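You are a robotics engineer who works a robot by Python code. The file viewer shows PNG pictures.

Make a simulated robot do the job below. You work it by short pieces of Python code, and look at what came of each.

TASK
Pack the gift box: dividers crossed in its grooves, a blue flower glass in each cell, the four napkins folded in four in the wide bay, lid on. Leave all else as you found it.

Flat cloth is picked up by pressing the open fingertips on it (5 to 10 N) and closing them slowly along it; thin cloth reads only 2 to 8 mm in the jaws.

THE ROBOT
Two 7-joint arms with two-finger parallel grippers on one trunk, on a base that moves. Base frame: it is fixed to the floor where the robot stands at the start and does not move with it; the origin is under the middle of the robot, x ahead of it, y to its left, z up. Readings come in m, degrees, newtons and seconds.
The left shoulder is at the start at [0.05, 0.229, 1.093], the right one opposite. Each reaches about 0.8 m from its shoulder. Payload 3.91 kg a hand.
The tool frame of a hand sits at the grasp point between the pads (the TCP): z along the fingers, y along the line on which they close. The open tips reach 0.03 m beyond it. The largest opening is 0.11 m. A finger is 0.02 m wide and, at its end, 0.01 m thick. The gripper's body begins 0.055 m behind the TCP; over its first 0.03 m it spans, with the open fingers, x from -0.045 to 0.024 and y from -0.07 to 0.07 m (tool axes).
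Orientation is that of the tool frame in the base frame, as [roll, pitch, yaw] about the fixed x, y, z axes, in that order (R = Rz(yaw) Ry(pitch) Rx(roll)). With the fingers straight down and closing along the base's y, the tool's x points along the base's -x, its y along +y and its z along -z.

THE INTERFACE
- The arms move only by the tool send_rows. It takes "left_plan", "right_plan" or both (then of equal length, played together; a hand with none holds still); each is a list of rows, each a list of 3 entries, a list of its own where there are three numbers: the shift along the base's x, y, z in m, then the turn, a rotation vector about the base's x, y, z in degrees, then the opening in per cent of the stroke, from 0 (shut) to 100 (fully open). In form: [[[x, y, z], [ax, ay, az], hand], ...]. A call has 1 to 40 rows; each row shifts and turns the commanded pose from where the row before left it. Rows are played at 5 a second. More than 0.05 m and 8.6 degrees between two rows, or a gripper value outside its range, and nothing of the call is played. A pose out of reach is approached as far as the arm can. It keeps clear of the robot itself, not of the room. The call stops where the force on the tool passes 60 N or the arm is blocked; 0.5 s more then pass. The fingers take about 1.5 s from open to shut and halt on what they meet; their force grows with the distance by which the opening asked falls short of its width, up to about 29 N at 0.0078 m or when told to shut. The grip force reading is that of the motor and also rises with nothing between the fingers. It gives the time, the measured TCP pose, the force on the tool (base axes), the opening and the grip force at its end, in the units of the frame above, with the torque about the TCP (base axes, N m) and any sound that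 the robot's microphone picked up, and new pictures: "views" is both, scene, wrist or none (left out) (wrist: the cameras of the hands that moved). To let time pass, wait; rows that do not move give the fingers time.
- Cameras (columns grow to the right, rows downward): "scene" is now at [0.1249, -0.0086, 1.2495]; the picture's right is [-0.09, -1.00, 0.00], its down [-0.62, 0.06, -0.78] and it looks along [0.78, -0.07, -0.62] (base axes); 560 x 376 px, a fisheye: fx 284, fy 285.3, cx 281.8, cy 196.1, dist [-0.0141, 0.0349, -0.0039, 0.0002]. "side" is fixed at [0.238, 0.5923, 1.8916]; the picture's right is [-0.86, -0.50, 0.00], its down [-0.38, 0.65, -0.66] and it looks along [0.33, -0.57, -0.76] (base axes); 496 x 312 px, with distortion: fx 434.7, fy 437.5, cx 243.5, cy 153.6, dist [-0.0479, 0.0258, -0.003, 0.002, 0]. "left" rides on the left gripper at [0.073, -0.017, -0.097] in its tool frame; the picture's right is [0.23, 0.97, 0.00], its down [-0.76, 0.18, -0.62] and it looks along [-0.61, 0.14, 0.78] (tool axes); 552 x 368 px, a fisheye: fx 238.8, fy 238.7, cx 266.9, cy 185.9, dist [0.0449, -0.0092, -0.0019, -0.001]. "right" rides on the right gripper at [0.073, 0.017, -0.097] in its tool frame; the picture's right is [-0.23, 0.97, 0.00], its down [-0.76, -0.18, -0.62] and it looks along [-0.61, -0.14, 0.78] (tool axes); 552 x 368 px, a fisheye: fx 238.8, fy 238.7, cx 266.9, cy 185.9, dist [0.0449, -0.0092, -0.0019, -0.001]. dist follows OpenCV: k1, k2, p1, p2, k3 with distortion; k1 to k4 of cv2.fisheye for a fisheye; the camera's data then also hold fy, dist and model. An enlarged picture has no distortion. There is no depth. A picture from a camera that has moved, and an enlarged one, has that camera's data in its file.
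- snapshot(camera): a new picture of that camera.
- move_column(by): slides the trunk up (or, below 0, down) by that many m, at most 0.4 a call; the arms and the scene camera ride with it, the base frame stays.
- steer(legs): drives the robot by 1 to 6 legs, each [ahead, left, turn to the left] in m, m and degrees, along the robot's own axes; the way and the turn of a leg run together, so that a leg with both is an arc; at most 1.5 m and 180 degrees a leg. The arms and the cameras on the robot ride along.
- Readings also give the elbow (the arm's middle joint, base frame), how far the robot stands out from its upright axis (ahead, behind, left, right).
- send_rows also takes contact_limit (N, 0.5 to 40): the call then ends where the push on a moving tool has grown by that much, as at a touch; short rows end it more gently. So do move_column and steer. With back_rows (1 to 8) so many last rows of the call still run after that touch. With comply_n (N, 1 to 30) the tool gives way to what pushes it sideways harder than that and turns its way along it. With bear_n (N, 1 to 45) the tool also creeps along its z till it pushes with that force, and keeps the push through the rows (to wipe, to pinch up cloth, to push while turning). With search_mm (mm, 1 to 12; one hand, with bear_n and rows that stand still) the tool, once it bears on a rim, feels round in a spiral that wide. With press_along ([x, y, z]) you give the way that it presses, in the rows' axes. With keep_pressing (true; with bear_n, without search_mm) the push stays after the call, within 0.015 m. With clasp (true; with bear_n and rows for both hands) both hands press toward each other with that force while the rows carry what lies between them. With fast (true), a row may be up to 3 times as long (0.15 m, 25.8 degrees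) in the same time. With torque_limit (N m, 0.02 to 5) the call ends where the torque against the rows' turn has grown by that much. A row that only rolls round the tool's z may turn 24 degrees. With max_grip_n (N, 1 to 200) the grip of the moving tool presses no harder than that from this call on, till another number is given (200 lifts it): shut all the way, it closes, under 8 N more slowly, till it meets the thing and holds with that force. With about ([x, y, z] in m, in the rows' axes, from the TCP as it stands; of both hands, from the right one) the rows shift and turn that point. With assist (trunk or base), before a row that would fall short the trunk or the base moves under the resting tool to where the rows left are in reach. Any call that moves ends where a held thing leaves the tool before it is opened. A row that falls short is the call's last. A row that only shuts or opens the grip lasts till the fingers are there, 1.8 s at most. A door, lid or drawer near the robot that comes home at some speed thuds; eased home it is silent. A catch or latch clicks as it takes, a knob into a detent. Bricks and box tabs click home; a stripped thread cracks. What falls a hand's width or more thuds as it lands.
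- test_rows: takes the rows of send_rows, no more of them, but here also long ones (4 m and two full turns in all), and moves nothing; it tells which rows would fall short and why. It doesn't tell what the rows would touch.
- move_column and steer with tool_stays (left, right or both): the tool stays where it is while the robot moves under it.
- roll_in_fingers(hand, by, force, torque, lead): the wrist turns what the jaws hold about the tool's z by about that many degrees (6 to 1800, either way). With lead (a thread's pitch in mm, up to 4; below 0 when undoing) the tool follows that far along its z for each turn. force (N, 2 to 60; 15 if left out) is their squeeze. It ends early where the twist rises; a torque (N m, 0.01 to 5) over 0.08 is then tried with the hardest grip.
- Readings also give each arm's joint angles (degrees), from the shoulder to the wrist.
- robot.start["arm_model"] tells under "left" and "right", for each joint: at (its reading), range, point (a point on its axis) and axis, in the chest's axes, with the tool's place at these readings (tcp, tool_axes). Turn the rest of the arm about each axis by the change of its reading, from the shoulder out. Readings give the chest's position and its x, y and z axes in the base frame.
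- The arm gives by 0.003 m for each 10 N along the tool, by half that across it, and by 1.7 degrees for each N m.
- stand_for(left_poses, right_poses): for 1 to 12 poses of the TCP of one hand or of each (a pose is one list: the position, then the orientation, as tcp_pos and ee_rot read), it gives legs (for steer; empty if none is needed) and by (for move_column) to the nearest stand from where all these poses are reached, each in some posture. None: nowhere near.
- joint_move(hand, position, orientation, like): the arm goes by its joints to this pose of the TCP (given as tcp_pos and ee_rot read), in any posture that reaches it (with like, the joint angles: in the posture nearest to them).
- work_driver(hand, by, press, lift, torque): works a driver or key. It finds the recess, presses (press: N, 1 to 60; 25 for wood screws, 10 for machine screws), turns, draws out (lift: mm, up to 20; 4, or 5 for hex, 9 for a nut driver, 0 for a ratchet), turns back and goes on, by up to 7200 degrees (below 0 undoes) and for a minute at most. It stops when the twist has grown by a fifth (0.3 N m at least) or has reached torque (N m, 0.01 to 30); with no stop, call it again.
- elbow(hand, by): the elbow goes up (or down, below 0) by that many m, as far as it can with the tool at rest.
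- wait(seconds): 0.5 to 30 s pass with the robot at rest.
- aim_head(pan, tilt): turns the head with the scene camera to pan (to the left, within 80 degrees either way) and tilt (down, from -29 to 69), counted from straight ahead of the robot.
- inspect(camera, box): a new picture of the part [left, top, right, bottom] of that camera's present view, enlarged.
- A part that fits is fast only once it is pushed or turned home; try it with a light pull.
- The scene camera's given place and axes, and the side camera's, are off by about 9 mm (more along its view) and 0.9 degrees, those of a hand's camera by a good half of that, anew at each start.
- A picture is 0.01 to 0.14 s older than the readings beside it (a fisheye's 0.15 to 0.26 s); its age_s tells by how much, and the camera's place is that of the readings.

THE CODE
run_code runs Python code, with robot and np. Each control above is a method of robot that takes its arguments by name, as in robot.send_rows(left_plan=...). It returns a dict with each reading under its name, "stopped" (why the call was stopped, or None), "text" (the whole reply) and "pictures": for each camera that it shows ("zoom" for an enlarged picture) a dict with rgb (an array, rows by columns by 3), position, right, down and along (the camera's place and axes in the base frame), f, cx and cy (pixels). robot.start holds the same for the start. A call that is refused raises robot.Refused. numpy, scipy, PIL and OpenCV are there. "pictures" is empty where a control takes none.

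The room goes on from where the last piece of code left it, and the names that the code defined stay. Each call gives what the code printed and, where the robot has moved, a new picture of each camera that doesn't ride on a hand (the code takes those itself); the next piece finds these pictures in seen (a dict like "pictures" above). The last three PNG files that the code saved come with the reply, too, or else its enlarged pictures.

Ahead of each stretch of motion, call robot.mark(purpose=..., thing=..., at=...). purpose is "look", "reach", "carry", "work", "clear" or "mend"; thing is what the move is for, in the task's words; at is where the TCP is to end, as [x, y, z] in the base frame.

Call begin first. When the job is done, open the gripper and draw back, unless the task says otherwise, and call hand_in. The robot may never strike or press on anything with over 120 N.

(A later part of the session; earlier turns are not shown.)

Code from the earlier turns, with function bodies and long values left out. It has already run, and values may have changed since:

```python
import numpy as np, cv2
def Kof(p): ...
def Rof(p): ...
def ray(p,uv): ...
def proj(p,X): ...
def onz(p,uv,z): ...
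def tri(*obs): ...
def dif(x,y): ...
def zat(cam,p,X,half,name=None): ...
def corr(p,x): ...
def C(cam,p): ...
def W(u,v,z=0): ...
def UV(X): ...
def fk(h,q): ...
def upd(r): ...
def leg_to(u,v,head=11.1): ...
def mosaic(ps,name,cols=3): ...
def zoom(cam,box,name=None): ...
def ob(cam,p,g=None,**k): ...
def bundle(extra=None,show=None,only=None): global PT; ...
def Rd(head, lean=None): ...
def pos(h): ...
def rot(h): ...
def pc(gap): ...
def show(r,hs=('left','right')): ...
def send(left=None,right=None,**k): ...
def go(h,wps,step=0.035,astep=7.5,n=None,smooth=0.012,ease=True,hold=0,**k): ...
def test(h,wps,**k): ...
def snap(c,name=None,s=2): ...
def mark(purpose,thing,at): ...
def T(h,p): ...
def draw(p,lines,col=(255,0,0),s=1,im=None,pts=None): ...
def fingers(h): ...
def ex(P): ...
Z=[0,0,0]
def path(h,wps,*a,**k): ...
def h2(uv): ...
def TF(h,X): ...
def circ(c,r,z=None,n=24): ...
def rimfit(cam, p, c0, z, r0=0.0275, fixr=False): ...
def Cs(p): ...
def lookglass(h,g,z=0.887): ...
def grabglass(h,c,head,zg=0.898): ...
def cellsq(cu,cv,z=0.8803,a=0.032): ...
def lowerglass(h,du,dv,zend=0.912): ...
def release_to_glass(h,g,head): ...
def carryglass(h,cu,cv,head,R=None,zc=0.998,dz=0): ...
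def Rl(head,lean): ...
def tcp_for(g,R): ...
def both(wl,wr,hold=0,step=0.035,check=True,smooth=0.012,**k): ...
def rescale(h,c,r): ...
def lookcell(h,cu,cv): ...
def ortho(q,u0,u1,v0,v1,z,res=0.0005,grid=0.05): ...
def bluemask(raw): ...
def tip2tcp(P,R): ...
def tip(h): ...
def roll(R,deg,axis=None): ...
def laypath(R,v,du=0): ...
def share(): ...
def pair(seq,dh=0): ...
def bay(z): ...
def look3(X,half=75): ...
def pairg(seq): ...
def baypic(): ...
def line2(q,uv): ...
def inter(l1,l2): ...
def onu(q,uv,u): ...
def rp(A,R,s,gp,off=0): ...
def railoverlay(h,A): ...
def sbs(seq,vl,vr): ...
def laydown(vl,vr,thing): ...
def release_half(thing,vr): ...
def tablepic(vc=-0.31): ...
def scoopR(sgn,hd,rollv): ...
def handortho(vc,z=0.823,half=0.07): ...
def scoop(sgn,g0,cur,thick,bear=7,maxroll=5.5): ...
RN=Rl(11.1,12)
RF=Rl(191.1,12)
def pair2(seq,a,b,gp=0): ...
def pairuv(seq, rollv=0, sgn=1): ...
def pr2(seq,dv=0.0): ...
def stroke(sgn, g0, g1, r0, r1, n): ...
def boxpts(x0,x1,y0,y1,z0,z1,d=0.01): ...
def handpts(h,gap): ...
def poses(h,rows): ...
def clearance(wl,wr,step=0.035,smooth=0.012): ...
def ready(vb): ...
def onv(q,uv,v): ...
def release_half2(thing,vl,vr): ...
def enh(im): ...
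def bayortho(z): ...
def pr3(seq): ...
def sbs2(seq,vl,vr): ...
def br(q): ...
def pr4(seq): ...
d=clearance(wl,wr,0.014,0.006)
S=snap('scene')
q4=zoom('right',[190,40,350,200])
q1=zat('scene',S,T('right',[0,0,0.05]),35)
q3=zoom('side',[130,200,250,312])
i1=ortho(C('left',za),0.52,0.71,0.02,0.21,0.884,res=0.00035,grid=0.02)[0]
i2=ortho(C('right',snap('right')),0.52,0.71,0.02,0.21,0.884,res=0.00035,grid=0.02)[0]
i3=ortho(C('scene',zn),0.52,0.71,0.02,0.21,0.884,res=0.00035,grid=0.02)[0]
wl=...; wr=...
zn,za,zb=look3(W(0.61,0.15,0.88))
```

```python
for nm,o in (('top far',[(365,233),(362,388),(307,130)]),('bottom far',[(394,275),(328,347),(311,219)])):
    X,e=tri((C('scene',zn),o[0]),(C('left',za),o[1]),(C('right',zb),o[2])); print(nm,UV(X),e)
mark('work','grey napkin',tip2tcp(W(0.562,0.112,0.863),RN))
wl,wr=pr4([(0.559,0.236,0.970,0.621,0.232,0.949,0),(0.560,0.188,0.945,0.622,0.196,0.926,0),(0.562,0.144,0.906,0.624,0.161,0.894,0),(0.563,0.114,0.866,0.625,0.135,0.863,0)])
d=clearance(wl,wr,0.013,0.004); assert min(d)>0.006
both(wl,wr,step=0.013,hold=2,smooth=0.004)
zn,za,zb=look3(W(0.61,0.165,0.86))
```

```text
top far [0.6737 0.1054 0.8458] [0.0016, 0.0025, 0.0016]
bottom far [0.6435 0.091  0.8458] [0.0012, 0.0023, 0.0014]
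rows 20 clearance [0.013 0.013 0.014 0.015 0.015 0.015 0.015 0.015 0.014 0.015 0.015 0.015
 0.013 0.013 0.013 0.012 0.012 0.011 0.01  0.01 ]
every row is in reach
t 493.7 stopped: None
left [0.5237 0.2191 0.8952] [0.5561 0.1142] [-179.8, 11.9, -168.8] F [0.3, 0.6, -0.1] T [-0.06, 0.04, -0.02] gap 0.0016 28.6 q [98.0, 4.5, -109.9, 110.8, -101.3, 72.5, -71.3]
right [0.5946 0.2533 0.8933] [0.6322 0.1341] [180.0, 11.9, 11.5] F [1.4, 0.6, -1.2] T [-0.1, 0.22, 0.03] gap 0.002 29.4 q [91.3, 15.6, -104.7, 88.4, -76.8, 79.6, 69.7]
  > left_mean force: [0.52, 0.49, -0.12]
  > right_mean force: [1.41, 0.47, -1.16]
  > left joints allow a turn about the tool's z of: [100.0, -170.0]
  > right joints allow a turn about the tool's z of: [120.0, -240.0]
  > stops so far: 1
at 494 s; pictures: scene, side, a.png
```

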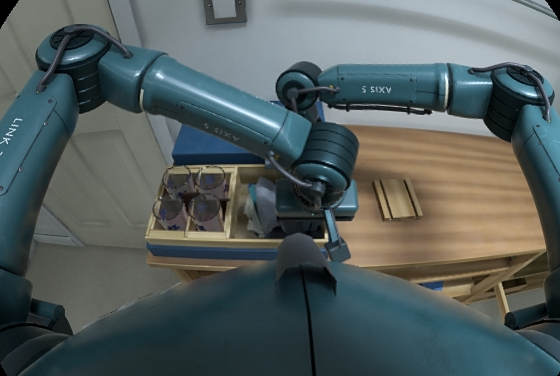

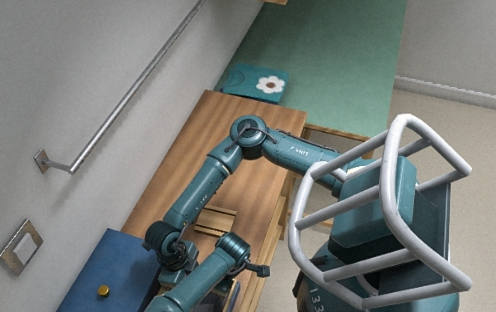

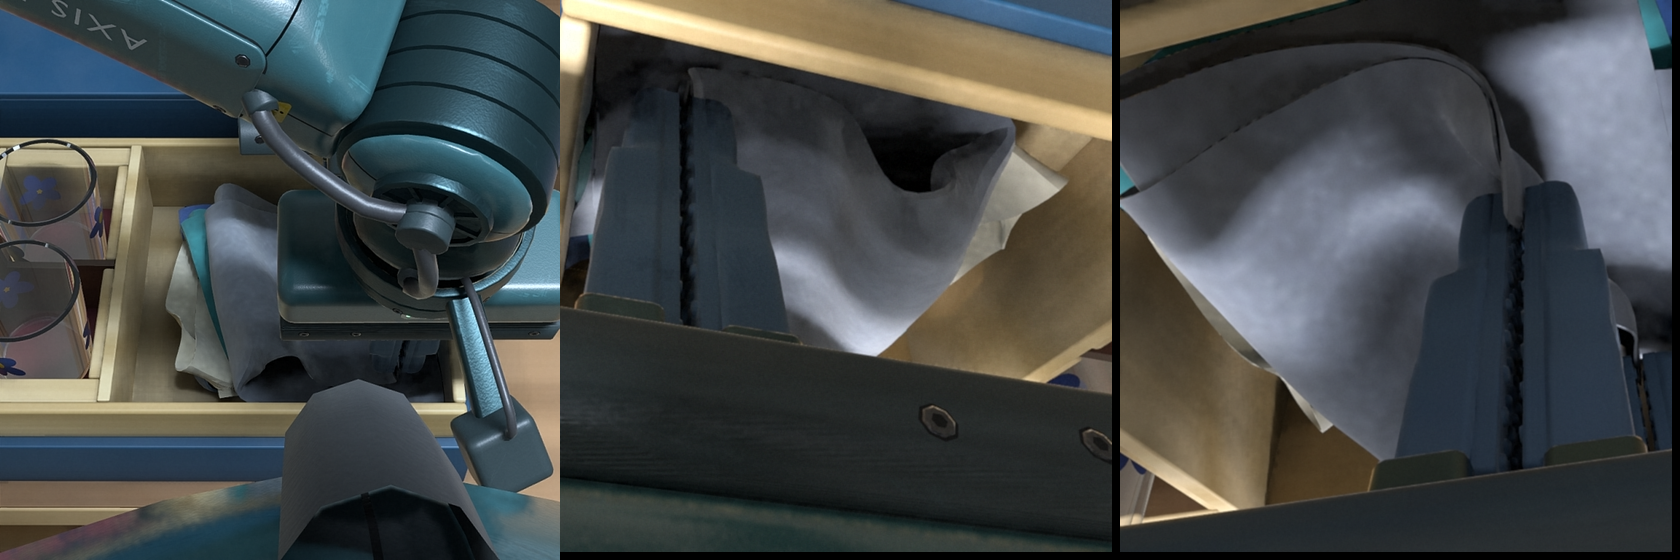

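```python
mark('clear','grey napkin',tip2tcp(W(0.57,0.17,0.98),RN))
wl,wr=pr4([(0.560,0.112,0.858,0.623,0.132,0.856,0),(0.560,0.118,0.858,0.623,0.127,0.856,0.016)])
wr[-1]=(tip2tcp(W(0.623,0.124,0.856),RF),RF,pc(0.026))
both(wl,wr,step=0.004,hold=2,check=False,smooth=0.001)
wl,wr=pr4([(0.560,0.119,0.888,0.624,0.124,0.886,0.016),(0.562,0.13,0.93,0.630,0.13,0.93,0.02),(0.565,0.17,0.985,0.638,0.16,0.985,0.02)])
wr=[(w[0],w[1],pc(0.026)) for w in wr]
both(wl,wr,step=0.02,hold=2,smooth=0.004)
zn,za,zb=look3(W(0.61,0.165,0.855),60); bayortho(0.856)
```

```text
t 495.4 stopped: None
left [0.5211 0.2219 0.8873] [0.5541 0.1174] [179.7, 12.0, -169.0] F [0.3, 0.4, 0.0] T [-0.08, 0.04, -0.02] gap 0.0164 0.0 q [97.3, 4.5, -110.9, 111.2, -102.4, 72.3, -70.6]
right [0.5937 0.2431 0.8843] [0.6294 0.1243] [-180.0, 11.8, 11.0] F [1.4, 0.7, -1.2] T [-0.08, 0.22, 0.02] gap 0.0264 0.0 q [90.7, 17.3, -105.5, 90.0, -77.8, 78.5, 70.1]
  > left_mean force: [0.34, 0.49, -0.04]
  > right_mean force: [1.41, 0.54, -1.12]
  > left joints allow a turn about the tool's z of: [100.0, -150.0]
  > right joints allow a turn about the tool's z of: [120.0, -240.0]
  > stops so far: 1
every row is in reach
t 497.8 stopped: None
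left [0.5154 0.275  1.0143] [0.5587 0.1706] [-179.9, 12.0, -168.9] F [0.4, 0.7, -0.1] T [-0.11, 0.06, -0.02] gap 0.0194 0.1 q [110.8, 18.6, -99.0, 120.1, -85.8, 80.4, -79.7]
right [0.6012 0.2811 1.0153] [0.6441 0.1601] [-180.0, 11.9, 10.9] F [1.7, 0.4, -1.3] T [-0.06, 0.24, 0.02] gap 0.0264 0.1 q [101.6, 11.7, -96.4, 82.7, -67.0, 91.5, 70.3]
  > left_mean force: [0.29, 0.7, 0.13]
  > right_mean force: [1.53, 0.26, -1.13]
  > left joints allow a turn about the tool's z of: [90.0, -250.0]
  > right joints allow a turn about the tool's z of: [130.0, -240.0]
  > stops so far: 1
at 498 s; pictures: scene, side, a.png
```

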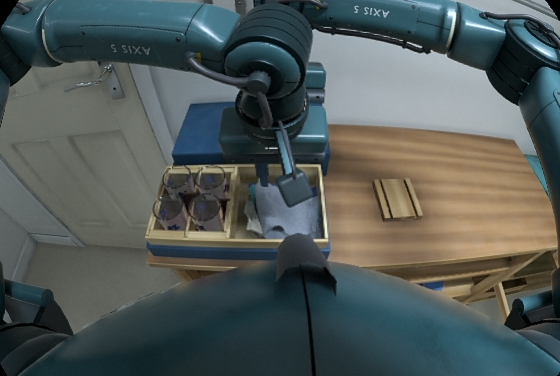

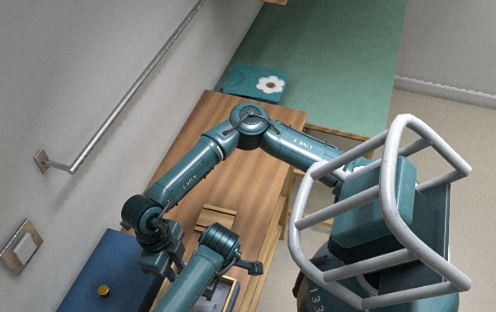

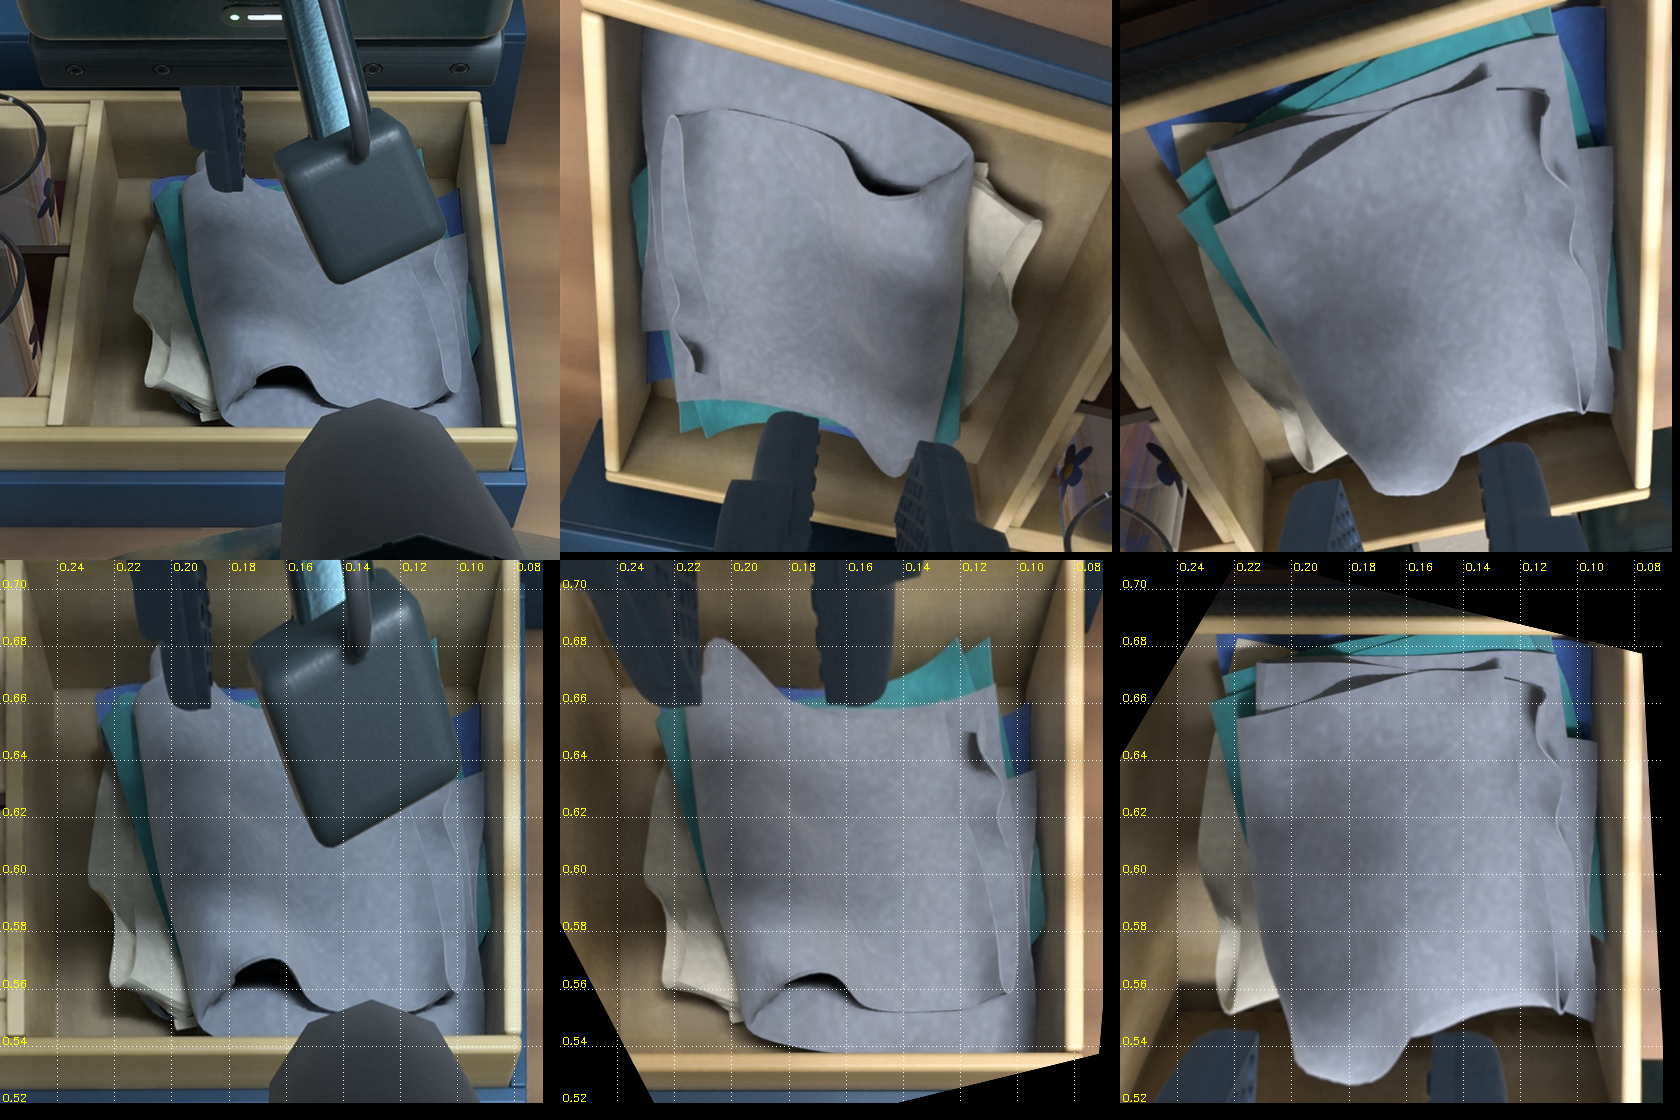

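```python
Rn,Rf=scoopR(1,11.1,2.5); g=pc(0.005)
mark('work','grey napkin',tip2tcp(W(0.568,0.17,0.848),Rn))
wl=[(tip2tcp(W(0.568,0.143,0.905),Rn),Rn,g),(tip2tcp(W(0.570,0.142,0.856),Rn),Rn,g)]
wr=[(tip2tcp(W(0.642,0.152,0.905),Rf),Rf,g),(tip2tcp(W(0.643,0.152,0.854),Rf),Rf,g)]
both(wl,wr,step=0.025,hold=0)
rows=[[Z,Z,g]]*3+stroke(1,0.005,0.054,2.5,1.5,8)+[[Z,Z,pc(0.054)]]*2
send(left=rows,right=rows,bear_n=4)
a,b=tip('left'),tip('right'); print(a,b)
mark('clear','grey napkin',tip2tcp(W(0.565,0.18,0.99),RN))
wl,wr=pr3([(a[0],a[1],b[0],b[1],0.88,0.054),(0.568,0.18,0.645,0.165,0.93,0.054),(0.56,0.20,0.65,0.13,0.995,0.054)])
both(wl,wr,step=0.02,hold=2,smooth=0.004)
zn,za,zb=look3(W(0.61,0.165,0.855),60); bayortho(0.853)
```

```text
every row is in reach
t 499.6 stopped: None
left [0.5265 0.2467 0.885 ] [0.5641 0.1407] [177.4, 11.8, -169.3] F [0.3, 0.6, 0.1] T [-0.1, 0.05, -0.02] gap 0.0047 0.1 q [98.0, 7.2, -112.5, 111.8, -101.8, 72.7, -73.1]
right [0.6089 0.2727 0.8824] [0.65   0.1504] [-177.9, 12.1, 11.8] F [1.4, 0.3, -0.9] T [-0.04, 0.2, 0.03] gap 0.0056 0.1 q [88.6, 12.6, -103.5, 81.7, -77.0, 78.9, 66.1]
  > left joints allow a turn about the tool's z of: [100.0, -260.0]
  > right joints allow a turn about the tool's z of: [110.0, -240.0]
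  > stops so far: 1
t 502.5 stopped: None
left [0.5233 0.2721 0.8744] [0.5659 0.1663] [178.4, 11.9, -169.2] F [0.1, -0.4, 3.0] T [-0.12, 0.0, -0.02] gap 0.0541 0.1 q [97.5, 12.1, -114.8, 115.4, -105.3, 70.4, -73.4]
right [0.6016 0.2977 0.8714] [0.6477 0.1763] [-178.5, 12.2, 11.4] F [1.6, -1.3, 3.0] T [-0.12, 0.2, 0.01] gap 0.0536 0.1 q [87.1, 7.6, -103.8, 77.4, -77.5, 78.7, 67.2]
  > left_mean force: [0.14, -0.43, 2.3]
  > right_mean force: [1.71, -1.33, 3.2]
  > left joints allow a turn about the tool's z of: [100.0, -270.0]
  > right joints allow a turn about the tool's z of: [110.0, -240.0]
  > stops so far: 1
[0.5721 0.1671 0.8451] [0.6413 0.1771 0.8421]
every row is in reach
t 505.0 stopped: None
left [0.5053 0.3028 1.0232] [0.5541 0.1999] [179.8, 12.0, -169.0] F [0.3, 0.4, -0.2] T [-0.06, 0.04, -0.02] gap 0.0543 0.1 q [113.6, 24.2, -100.1, 124.5, -84.2, 79.8, -81.4]
right [0.618  0.2536 1.0227] [0.6553 0.1299] [-179.9, 12.2, 11.1] F [1.7, 0.3, -1.1] T [-0.04, 0.25, 0.0] gap 0.0537 0.1 q [101.3, 16.0, -95.4, 83.4, -67.7, 93.7, 67.2]
  > left_mean force: [0.02, 0.62, 0.03]
  > right_mean force: [1.46, 0.34, -0.8]
  > left joints allow a turn about the tool's z of: [90.0, -300.0]
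  > right joints allow a turn about the tool's z of: [130.0, -240.0]
  > stops so far: 1
at 505 s; pictures: scene, side, a.png
```

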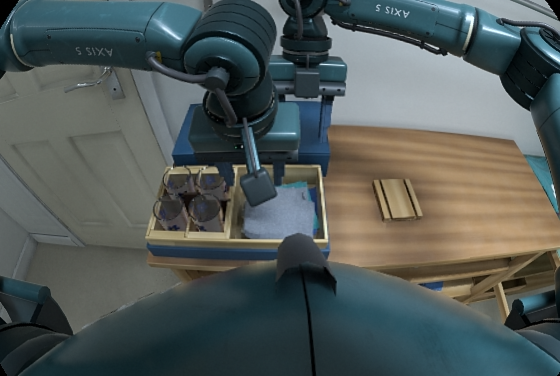

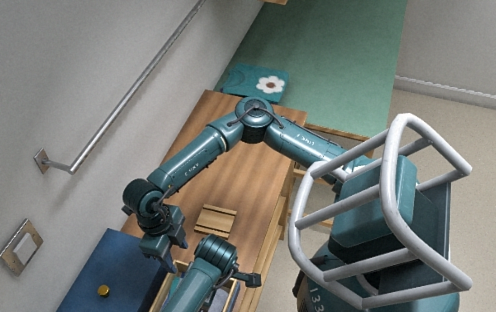

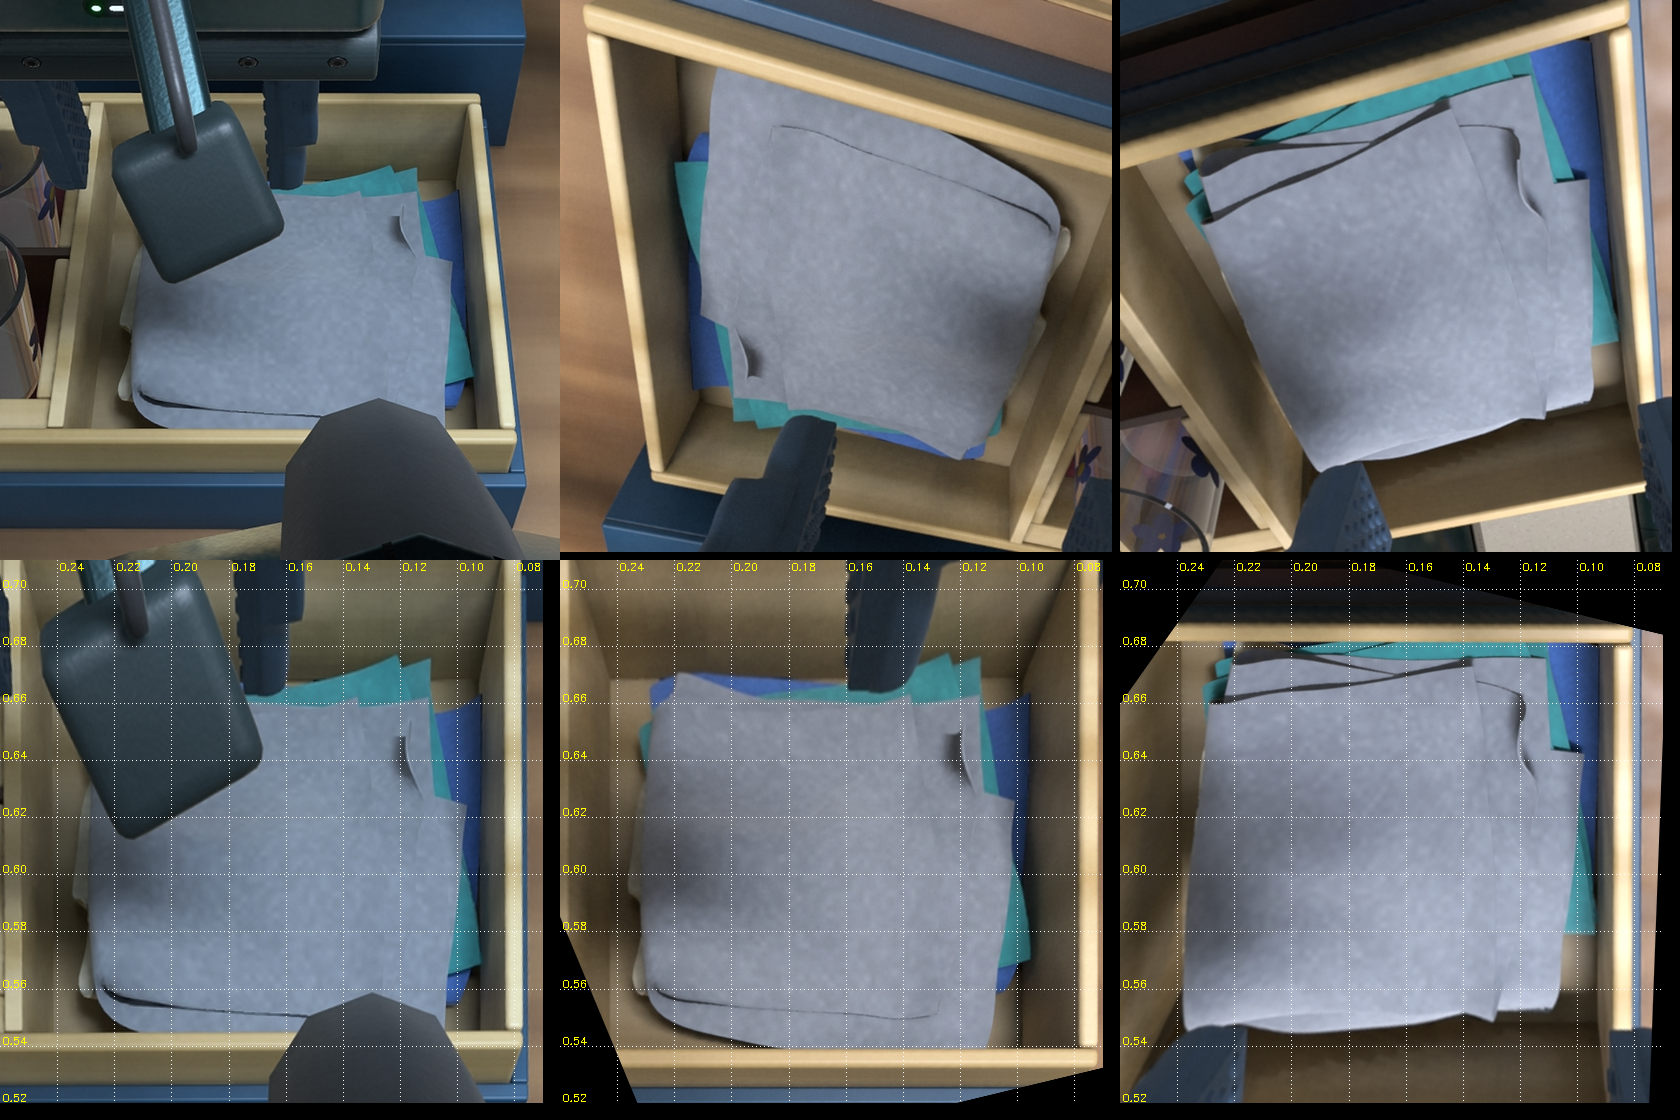

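```python
mark('mend','grey napkin',tip2tcp(W(0.575,0.15,0.847),RN))
wl=[(tip2tcp(W(0.574,0.163,0.90),RN),RN,0),(tip2tcp(W(0.575,0.160,0.850),RN),RN,0)]
wr=[(tip2tcp(W(0.646,0.160,0.90),RF),RF,0),(tip2tcp(W(0.646,0.162,0.847),RF),RF,0)]
d=clearance(wl,wr,0.025); assert min(d)>0.008
both(wl,wr,step=0.025,hold=1)
sl=[float(x) for x in W(-0.0004,-0.0026,0)]; sr=[float(x) for x in W(-0.001,-0.0038,0)]
send(left=[[Z,Z,0]]*3+[[sl,Z,0]]*6+[[Z,Z,0]],right=[[Z,Z,0]]*3+[[sr,Z,0]]*6+[[Z,Z,0]],bear_n=2)
a,b=tip('left'),tip('right'); print(a,b)
mark('clear','grey napkin',tip2tcp(W(0.56,0.2,0.99),RN))
wl,wr=pr3([(a[0],a[1],b[0],b[1],0.88,0),(0.568,0.17,0.645,0.14,0.93,0.02),(0.56,0.23,0.655,0.11,0.995,0.04)])
both(wl,wr,step=0.02,hold=2,smooth=0.004)
zn,za,zb=look3(W(0.61,0.165,0.855),60); bayortho(0.85)
```

```text
rows 8 clearance [0.034 0.031 0.028 0.024 0.021 0.019 0.019 0.019]
every row is in reach
t 507.1 stopped: None
left [0.5274 0.2666 0.8794] [0.5689 0.1601] [-179.9, 11.9, -168.8] F [0.3, 0.5, 0.6] T [-0.08, 0.05, -0.02] gap 0.0 22.2 q [97.9, 12.4, -113.9, 115.2, -104.9, 69.4, -73.7]
right [0.6088 0.2849 0.8755] [0.6523 0.1624] [179.9, 11.9, 11.2] F [1.6, 0.3, -0.9] T [-0.04, 0.23, 0.02] gap 0.0 22.7 q [87.6, 9.1, -103.3, 78.1, -78.3, 80.7, 67.0]
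  > left joints allow a turn about the tool's z of: [100.0, -270.0]
  > right joints allow a turn about the tool's z of: [110.0, -240.0]
  > stops so far: 1
t 509.5 stopped: None
left [0.5287 0.2513 0.8744] [0.5672 0.1448] [-179.9, 11.9, -168.8] F [0.2, 0.9, 0.4] T [-0.09, 0.04, -0.02] gap 0.0 22.8 q [96.8, 9.5, -113.5, 112.9, -104.9, 69.7, -72.9]
right [0.6065 0.2614 0.8708] [0.6455 0.1397] [179.9, 11.8, 11.2] F [1.7, 1.2, 0.5] T [-0.01, 0.24, 0.03] gap 0.0 22.7 q [87.6, 13.5, -104.1, 83.1, -79.3, 79.6, 67.5]
  > left joints allow a turn about the tool's z of: [100.0, -160.0]
  > right joints allow a turn about the tool's z of: [120.0, -240.0]
  > stops so far: 1
[0.5734 0.1448 0.845 ] [0.6393 0.1397 0.8414]
every row is in reach
t 512.4 stopped: None
left [0.4994 0.3324 1.0244] [0.5541 0.23  ] [180.0, 12.4, -169.0] F [0.3, 0.5, -0.2] T [-0.06, 0.04, -0.02] gap 0.0407 0.0 q [114.3, 30.6, -100.7, 128.2, -84.7, 80.0, -84.0]
right [0.6273 0.2345 1.0239] [0.6607 0.1093] [-179.9, 11.9, 11.0] F [1.4, 0.2, -1.2] T [-0.05, 0.21, 0.03] gap 0.0401 0.1 q [101.2, 19.0, -94.9, 84.4, -68.5, 94.7, 65.6]
  > left_mean force: [0.22, 0.66, -0.12]
  > right_mean force: [1.44, 0.28, -0.94]
  > left joints allow a turn about the tool's z of: [80.0, -260.0]
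  > right joints allow a turn about the tool's z of: [130.0, -240.0]
  > stops so far: 1
at 512 s; pictures: scene, side, a.png
```

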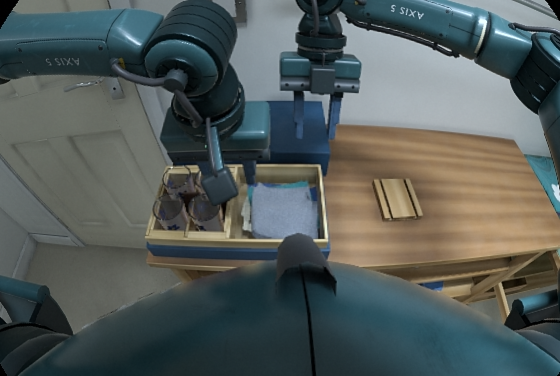

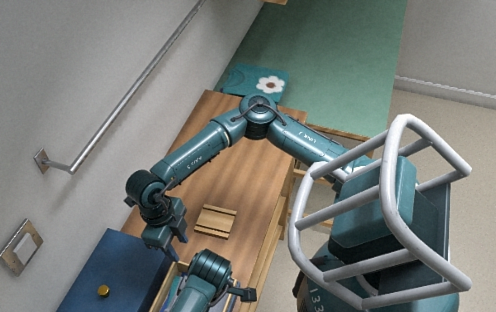

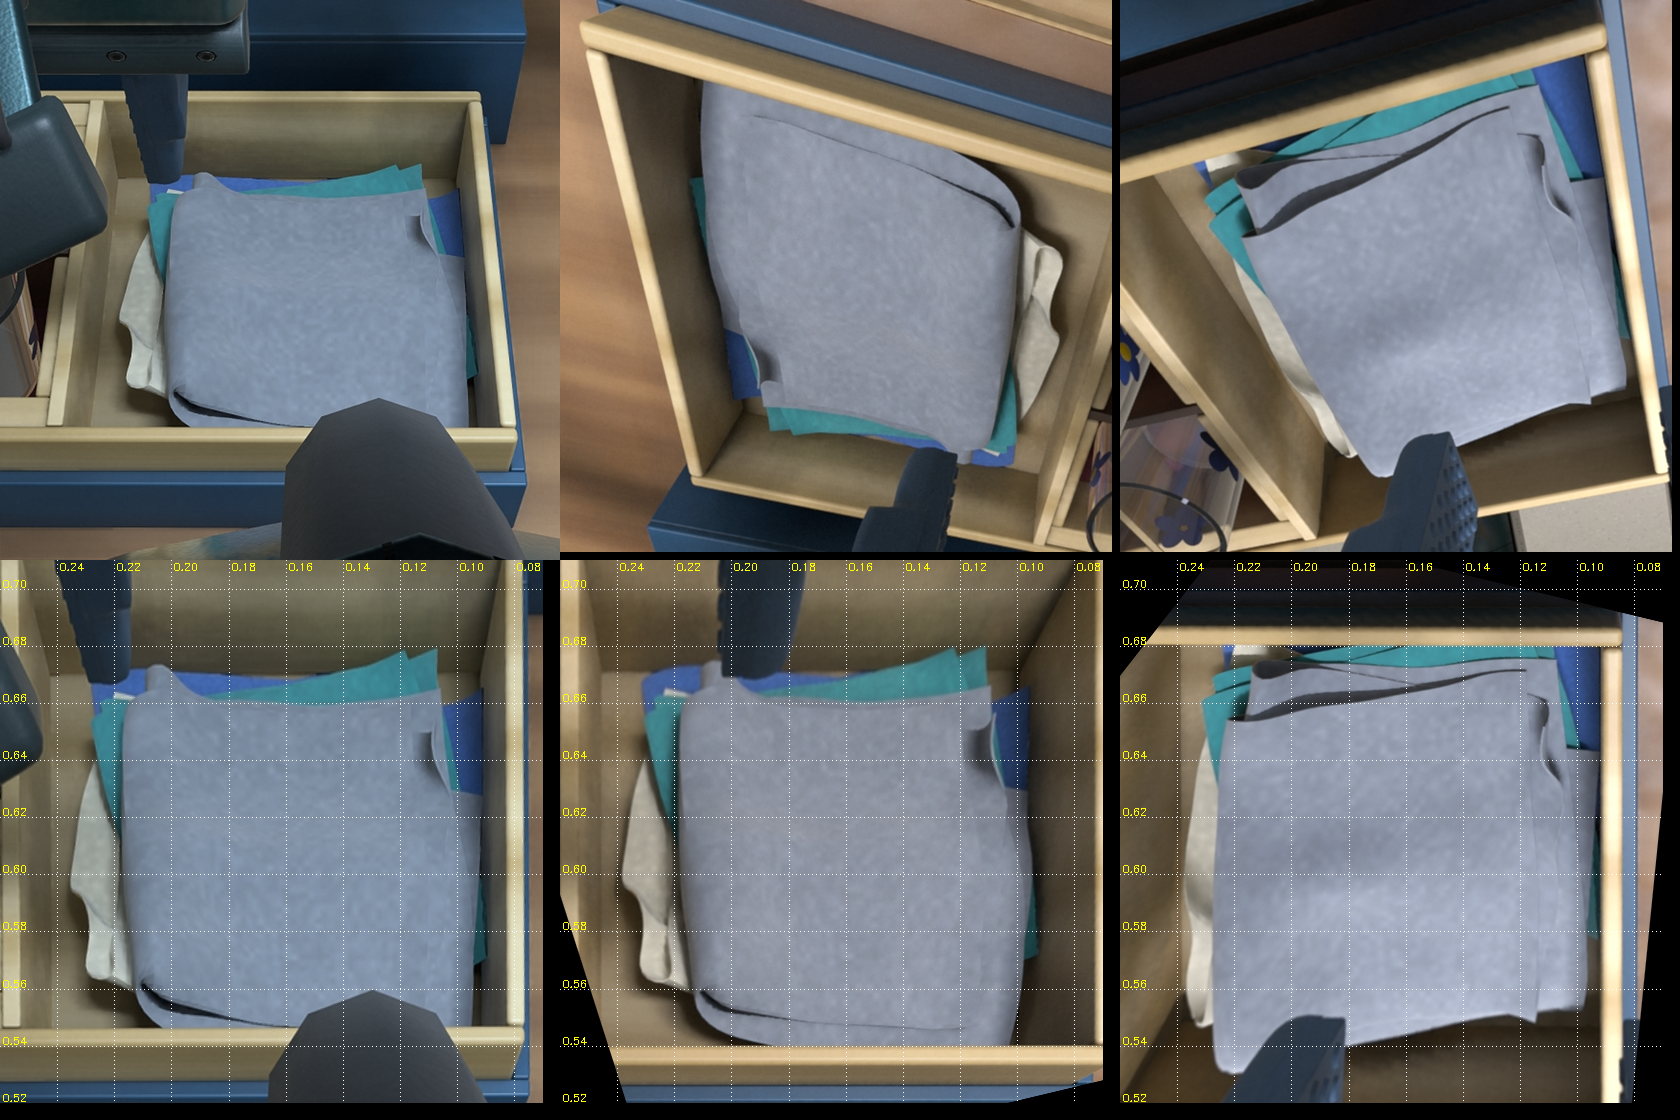

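```python
RK=Rd(11.1); RP=Rl(101.1,25)
wl=[(tip2tcp(W(0.66,0.235,1.01),Rl(11.1,6)),Rl(11.1,6),pc(0.05)),(tip2tcp(W(0.81,0.232,0.965),RK),RK,pc(0.05))]
wr=[(tip2tcp(W(0.65,0.0,0.99),Rl(180,12)),Rl(180,12),60),(tip2tcp(W(0.60,-0.04,0.95),Rl(135,18)),Rl(135,18),90),(tip2tcp(W(0.59,-0.03,0.90),RP),RP,100)]
d=clearance(wl,wr); assert min(d)>0.012
mark('reach','lid',W(0.81,0.232,0.925))
both(wl,wr,hold=2)
La=snap('left'); Ra=snap('right'); S=snap('scene')
zk=zat('left',La,W(0.81,0.232,0.91),45); zs=zat('scene',S,W(0.81,0.232,0.91),25); zb=zat('scene',S,W(0.70,0.24,0.88),105)
mosaic([La,Ra,zk,zs,zb],'a',3)
```

```text
rows 17 clearance [0.033 0.031 0.048 0.074 0.092 0.101 0.11  0.12  0.131 0.146 0.161 0.173
 0.184 0.197 0.209 0.221 0.231]
every row is in reach
t 516.4 stopped: None
left [0.7501 0.3833 0.9952] [0.8099 0.2317] [-179.8, -0.4, -168.9] F [0.3, 0.7, -0.2] T [-0.11, 0.04, -0.01] gap 0.0512 0.0 q [98.6, 7.9, -101.4, 48.6, -76.4, 88.2, -140.4]
right [0.5875 0.0722 0.9264] [ 0.5904 -0.0423] [-180.0, 25.0, -78.5] F [0.5, 0.6, -1.5] T [0.02, 0.06, 0.05] gap 0.1099 0.1 q [95.8, 66.5, -106.7, 120.6, -77.1, 59.5, 137.7]
  > left_mean force: [0.35, 0.8, -0.17]
  > right_mean force: [0.49, 0.33, -1.42]
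  > left joints allow a turn about the tool's z of: [30.0, -320.0]
  > right joints allow a turn about the tool's z of: [30.0, -310.0]
  > stops so far: 1
at 516 s; pictures: scene, side, a.png
```

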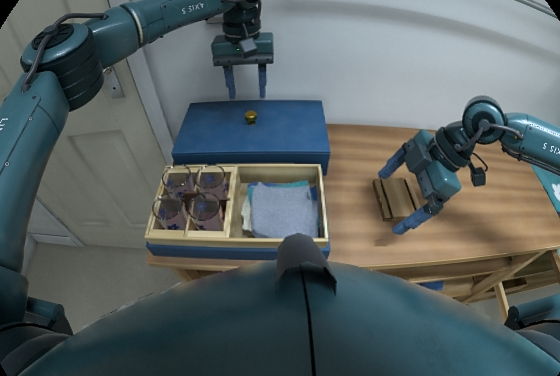

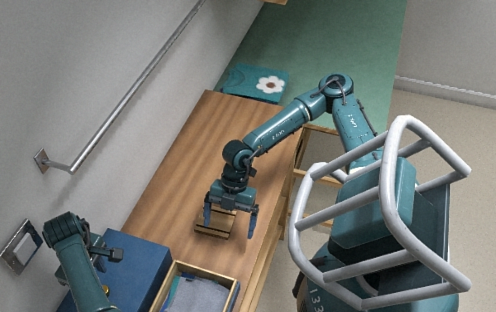

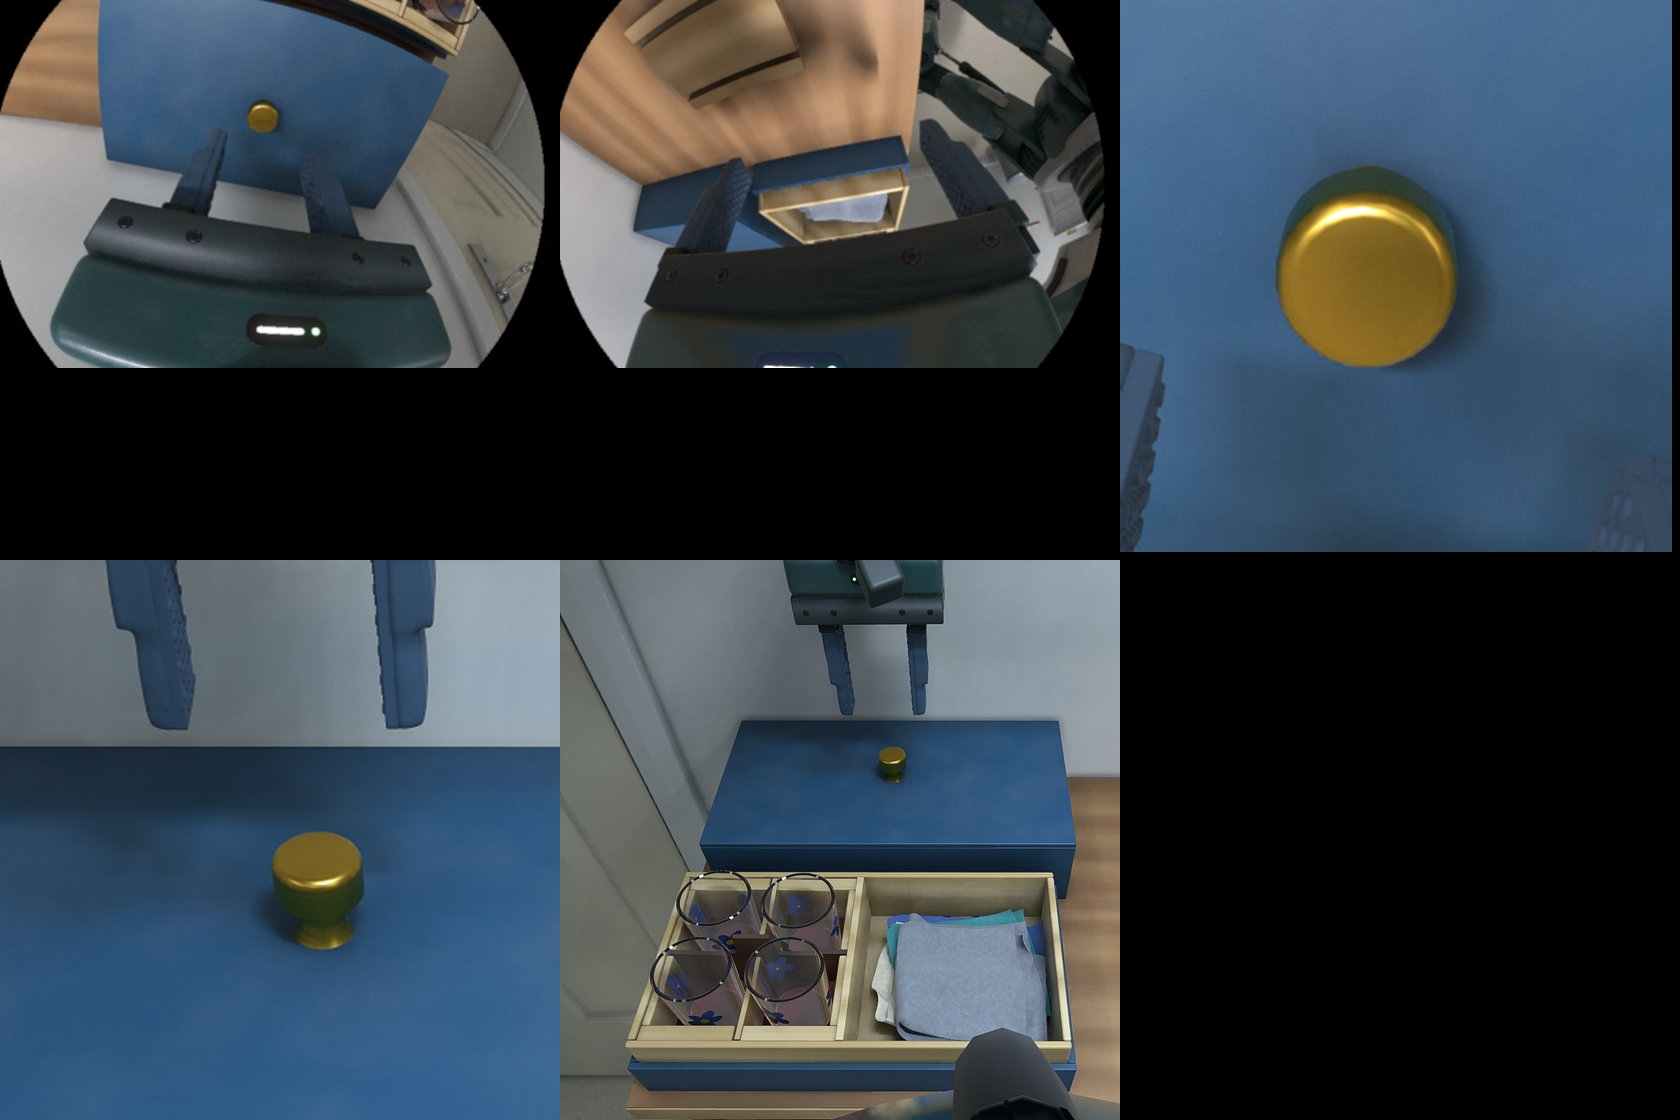

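```python
X,e=tri((C('left',zk),(247,282)),(C('scene',zs),(317,296))); print('knob top',UV(X),e); KN=UV(X)
cs={}
pts={'lidNL':W(0.72,0.398,0.893),'lidNR':W(0.72,0.066,0.893),'lidFL':W(0.90,0.398,0.893),'lidFR':W(0.90,0.066,0.893),'nNL':W(0.527,0.404,0.872),'nNR':W(0.527,0.085,0.872),'nFL':W(0.696,0.404,0.883),'nFR':W(0.696,0.085,0.875)}
ims=[]
for k,P in pts.items():
    q=zat('scene',S,P,14); cs[k]=q; im=br(q).copy(); cv2.putText(im,k,(5,20),0,0.7,(255,255,0),2); ims.append(im)
mosaic(ims[:4],'a',2); mosaic(ims[4:],'b',2)
```

```text
knob top [0.8081 0.2281 0.9182] [0.0002, 0.0002]
at 516 s; pictures: a.png, b.png
```

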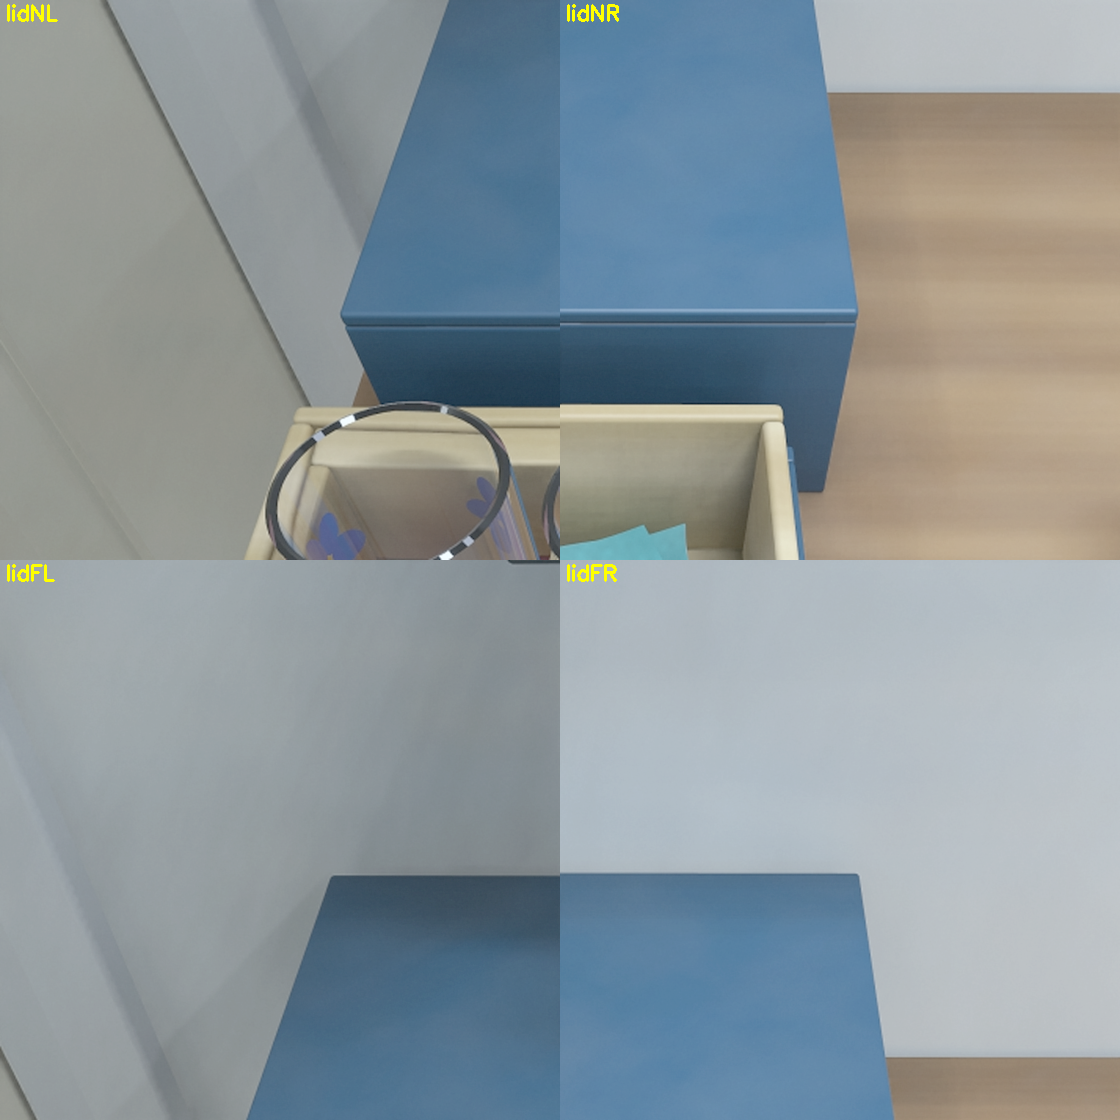

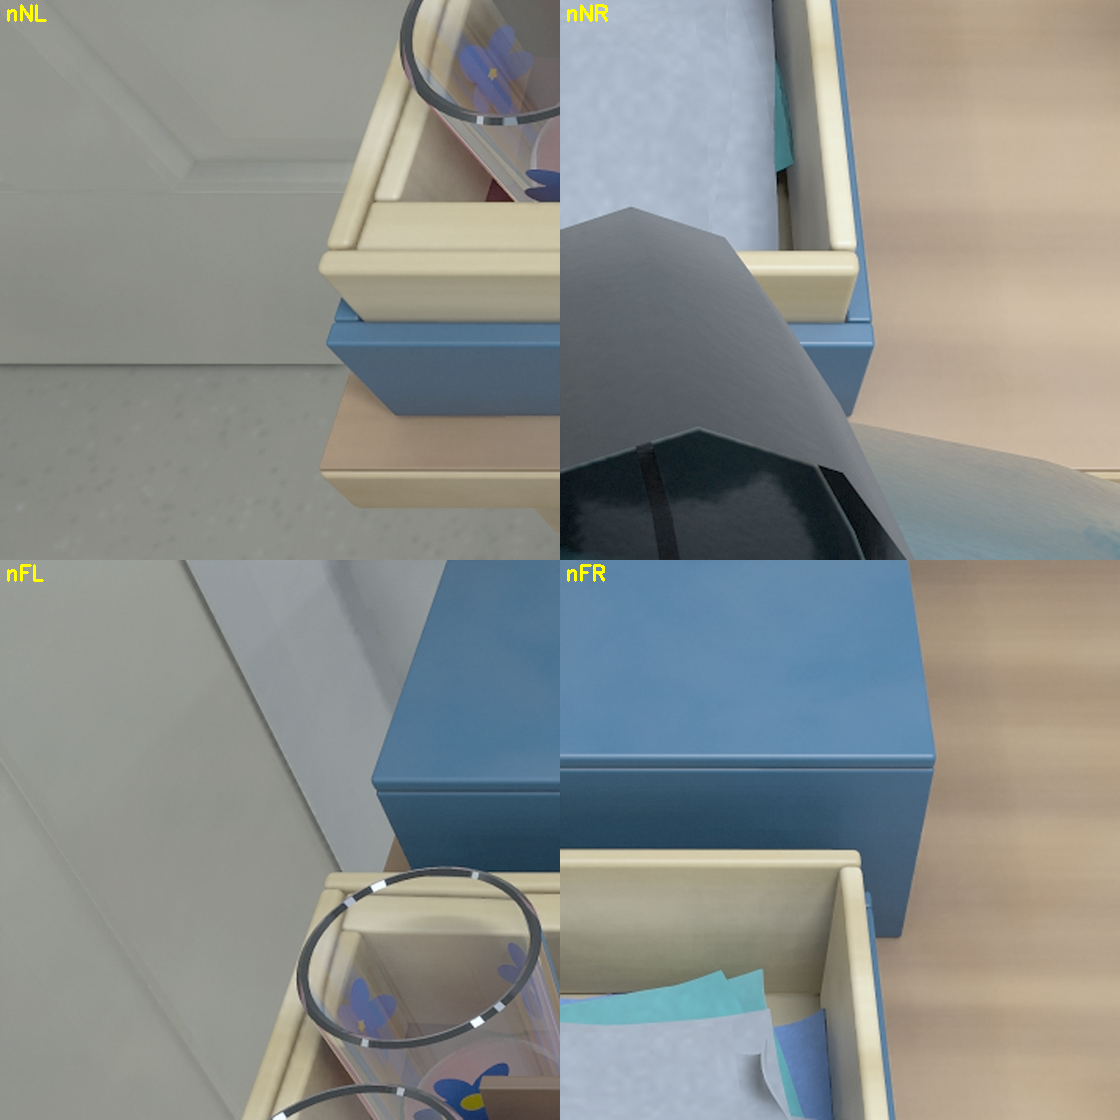

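```python
def pz(k,uv,z): return UV(onz(C('scene',cs[k]),[uv],z)).reshape(-1)
def rect(P,nm):
    NL,NR,FL,FR=P; c=np.mean(P,0)
    h=[np.degrees(np.arctan2(-(NL[0]-NR[0]),NL[1]-NR[1])),np.degrees(np.arctan2(-(FL[0]-FR[0]),FL[1]-FR[1])),np.degrees(np.arctan2(FL[1]-NL[1],FL[0]-NL[0])),np.degrees(np.arctan2(FR[1]-NR[1],FR[0]-NR[0]))]
    print(nm,'centre',c,'len',np.linalg.norm(NL-NR),np.linalg.norm(FL-FR),'wid',np.linalg.norm(NL-FL),np.linalg.norm(NR-FR),'heading',np.round(h,2)); return c
for zl in (0.890,0.893):
    Lc=rect([pz('lidNL',(341,316),zl),pz('lidNR',(298,311),zl),pz('lidFL',(331,316),zl),pz('lidFR',(299,314),zl)],'lid %.3f'%zl)
Nc=rect([pz('nNL',(318,268),0.883),pz('nNR',(298,268),0.883),pz('nFL',(327,312),0.883),pz('nFR',(300,289),0.883)],'neck')
print('lid NR bottom',pz('lidNR',(263,492),0.821),'box NL bottom',pz('nNL',(395,415),0.821),'box NR bottom',pz('nNR',(291,416),0.821))
for z in (0.855,0.858,0.861): print(z,'shoulder NL',pz('nNL',(327,343),z),'NR',pz('nNR',(314,343),z),'FR',pz('nFR',(311,332),z))
for z in (0.855,0.858,0.861): print(z,'neck foot NL',pz('nNL',(361,321),z),'NR',pz('nNR',(285,322),z))
```

```text
lid 0.890 centre [0.8102 0.2282 0.89  ] len 0.3324351065582979 0.33300886049992445 wid 0.1820443124746487 0.18128751280487695 heading [0.47 0.34 0.4  0.22]
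lid 0.893 centre [0.8065 0.2277 0.893 ] len 0.3299554463167787 0.3305249205815318 wid 0.18068642928201148 0.17993527464194617 heading [0.47 0.34 0.4  0.22]
neck centre [0.6085 0.2421 0.883 ] len 0.3174955406984877 0.31827809551005315 wid 0.16743664681971862 0.167513873496583 heading [0.31 0.32 0.36 0.1 ]
lid NR bottom [0.7153 0.0626 0.821 ] box NL bottom [0.5167 0.4062 0.821 ] box NR bottom [0.5182 0.0769 0.821 ]
0.855 shoulder NL [0.5194 0.4089 0.855 ] NR [0.5211 0.076  0.855 ] FR [0.7028 0.0763 0.855 ]
0.858 shoulder NL [0.518  0.4072 0.858 ] NR [0.5197 0.0765 0.858 ] FR [0.7002 0.0769 0.858 ]
0.861 shoulder NL [0.5165 0.4055 0.861 ] NR [0.5183 0.0771 0.861 ] FR [0.6975 0.0774 0.861 ]
0.855 neck foot NL [0.5249 0.4029 0.855 ] NR [0.5263 0.0821 0.855 ]
0.858 neck foot NL [0.5234 0.4012 0.858 ] NR [0.5249 0.0826 0.858 ]
0.861 neck foot NL [0.522  0.3996 0.861 ] NR [0.5234 0.0831 0.861 ]
at 516 s; pictures: none, as the robot has not moved
```

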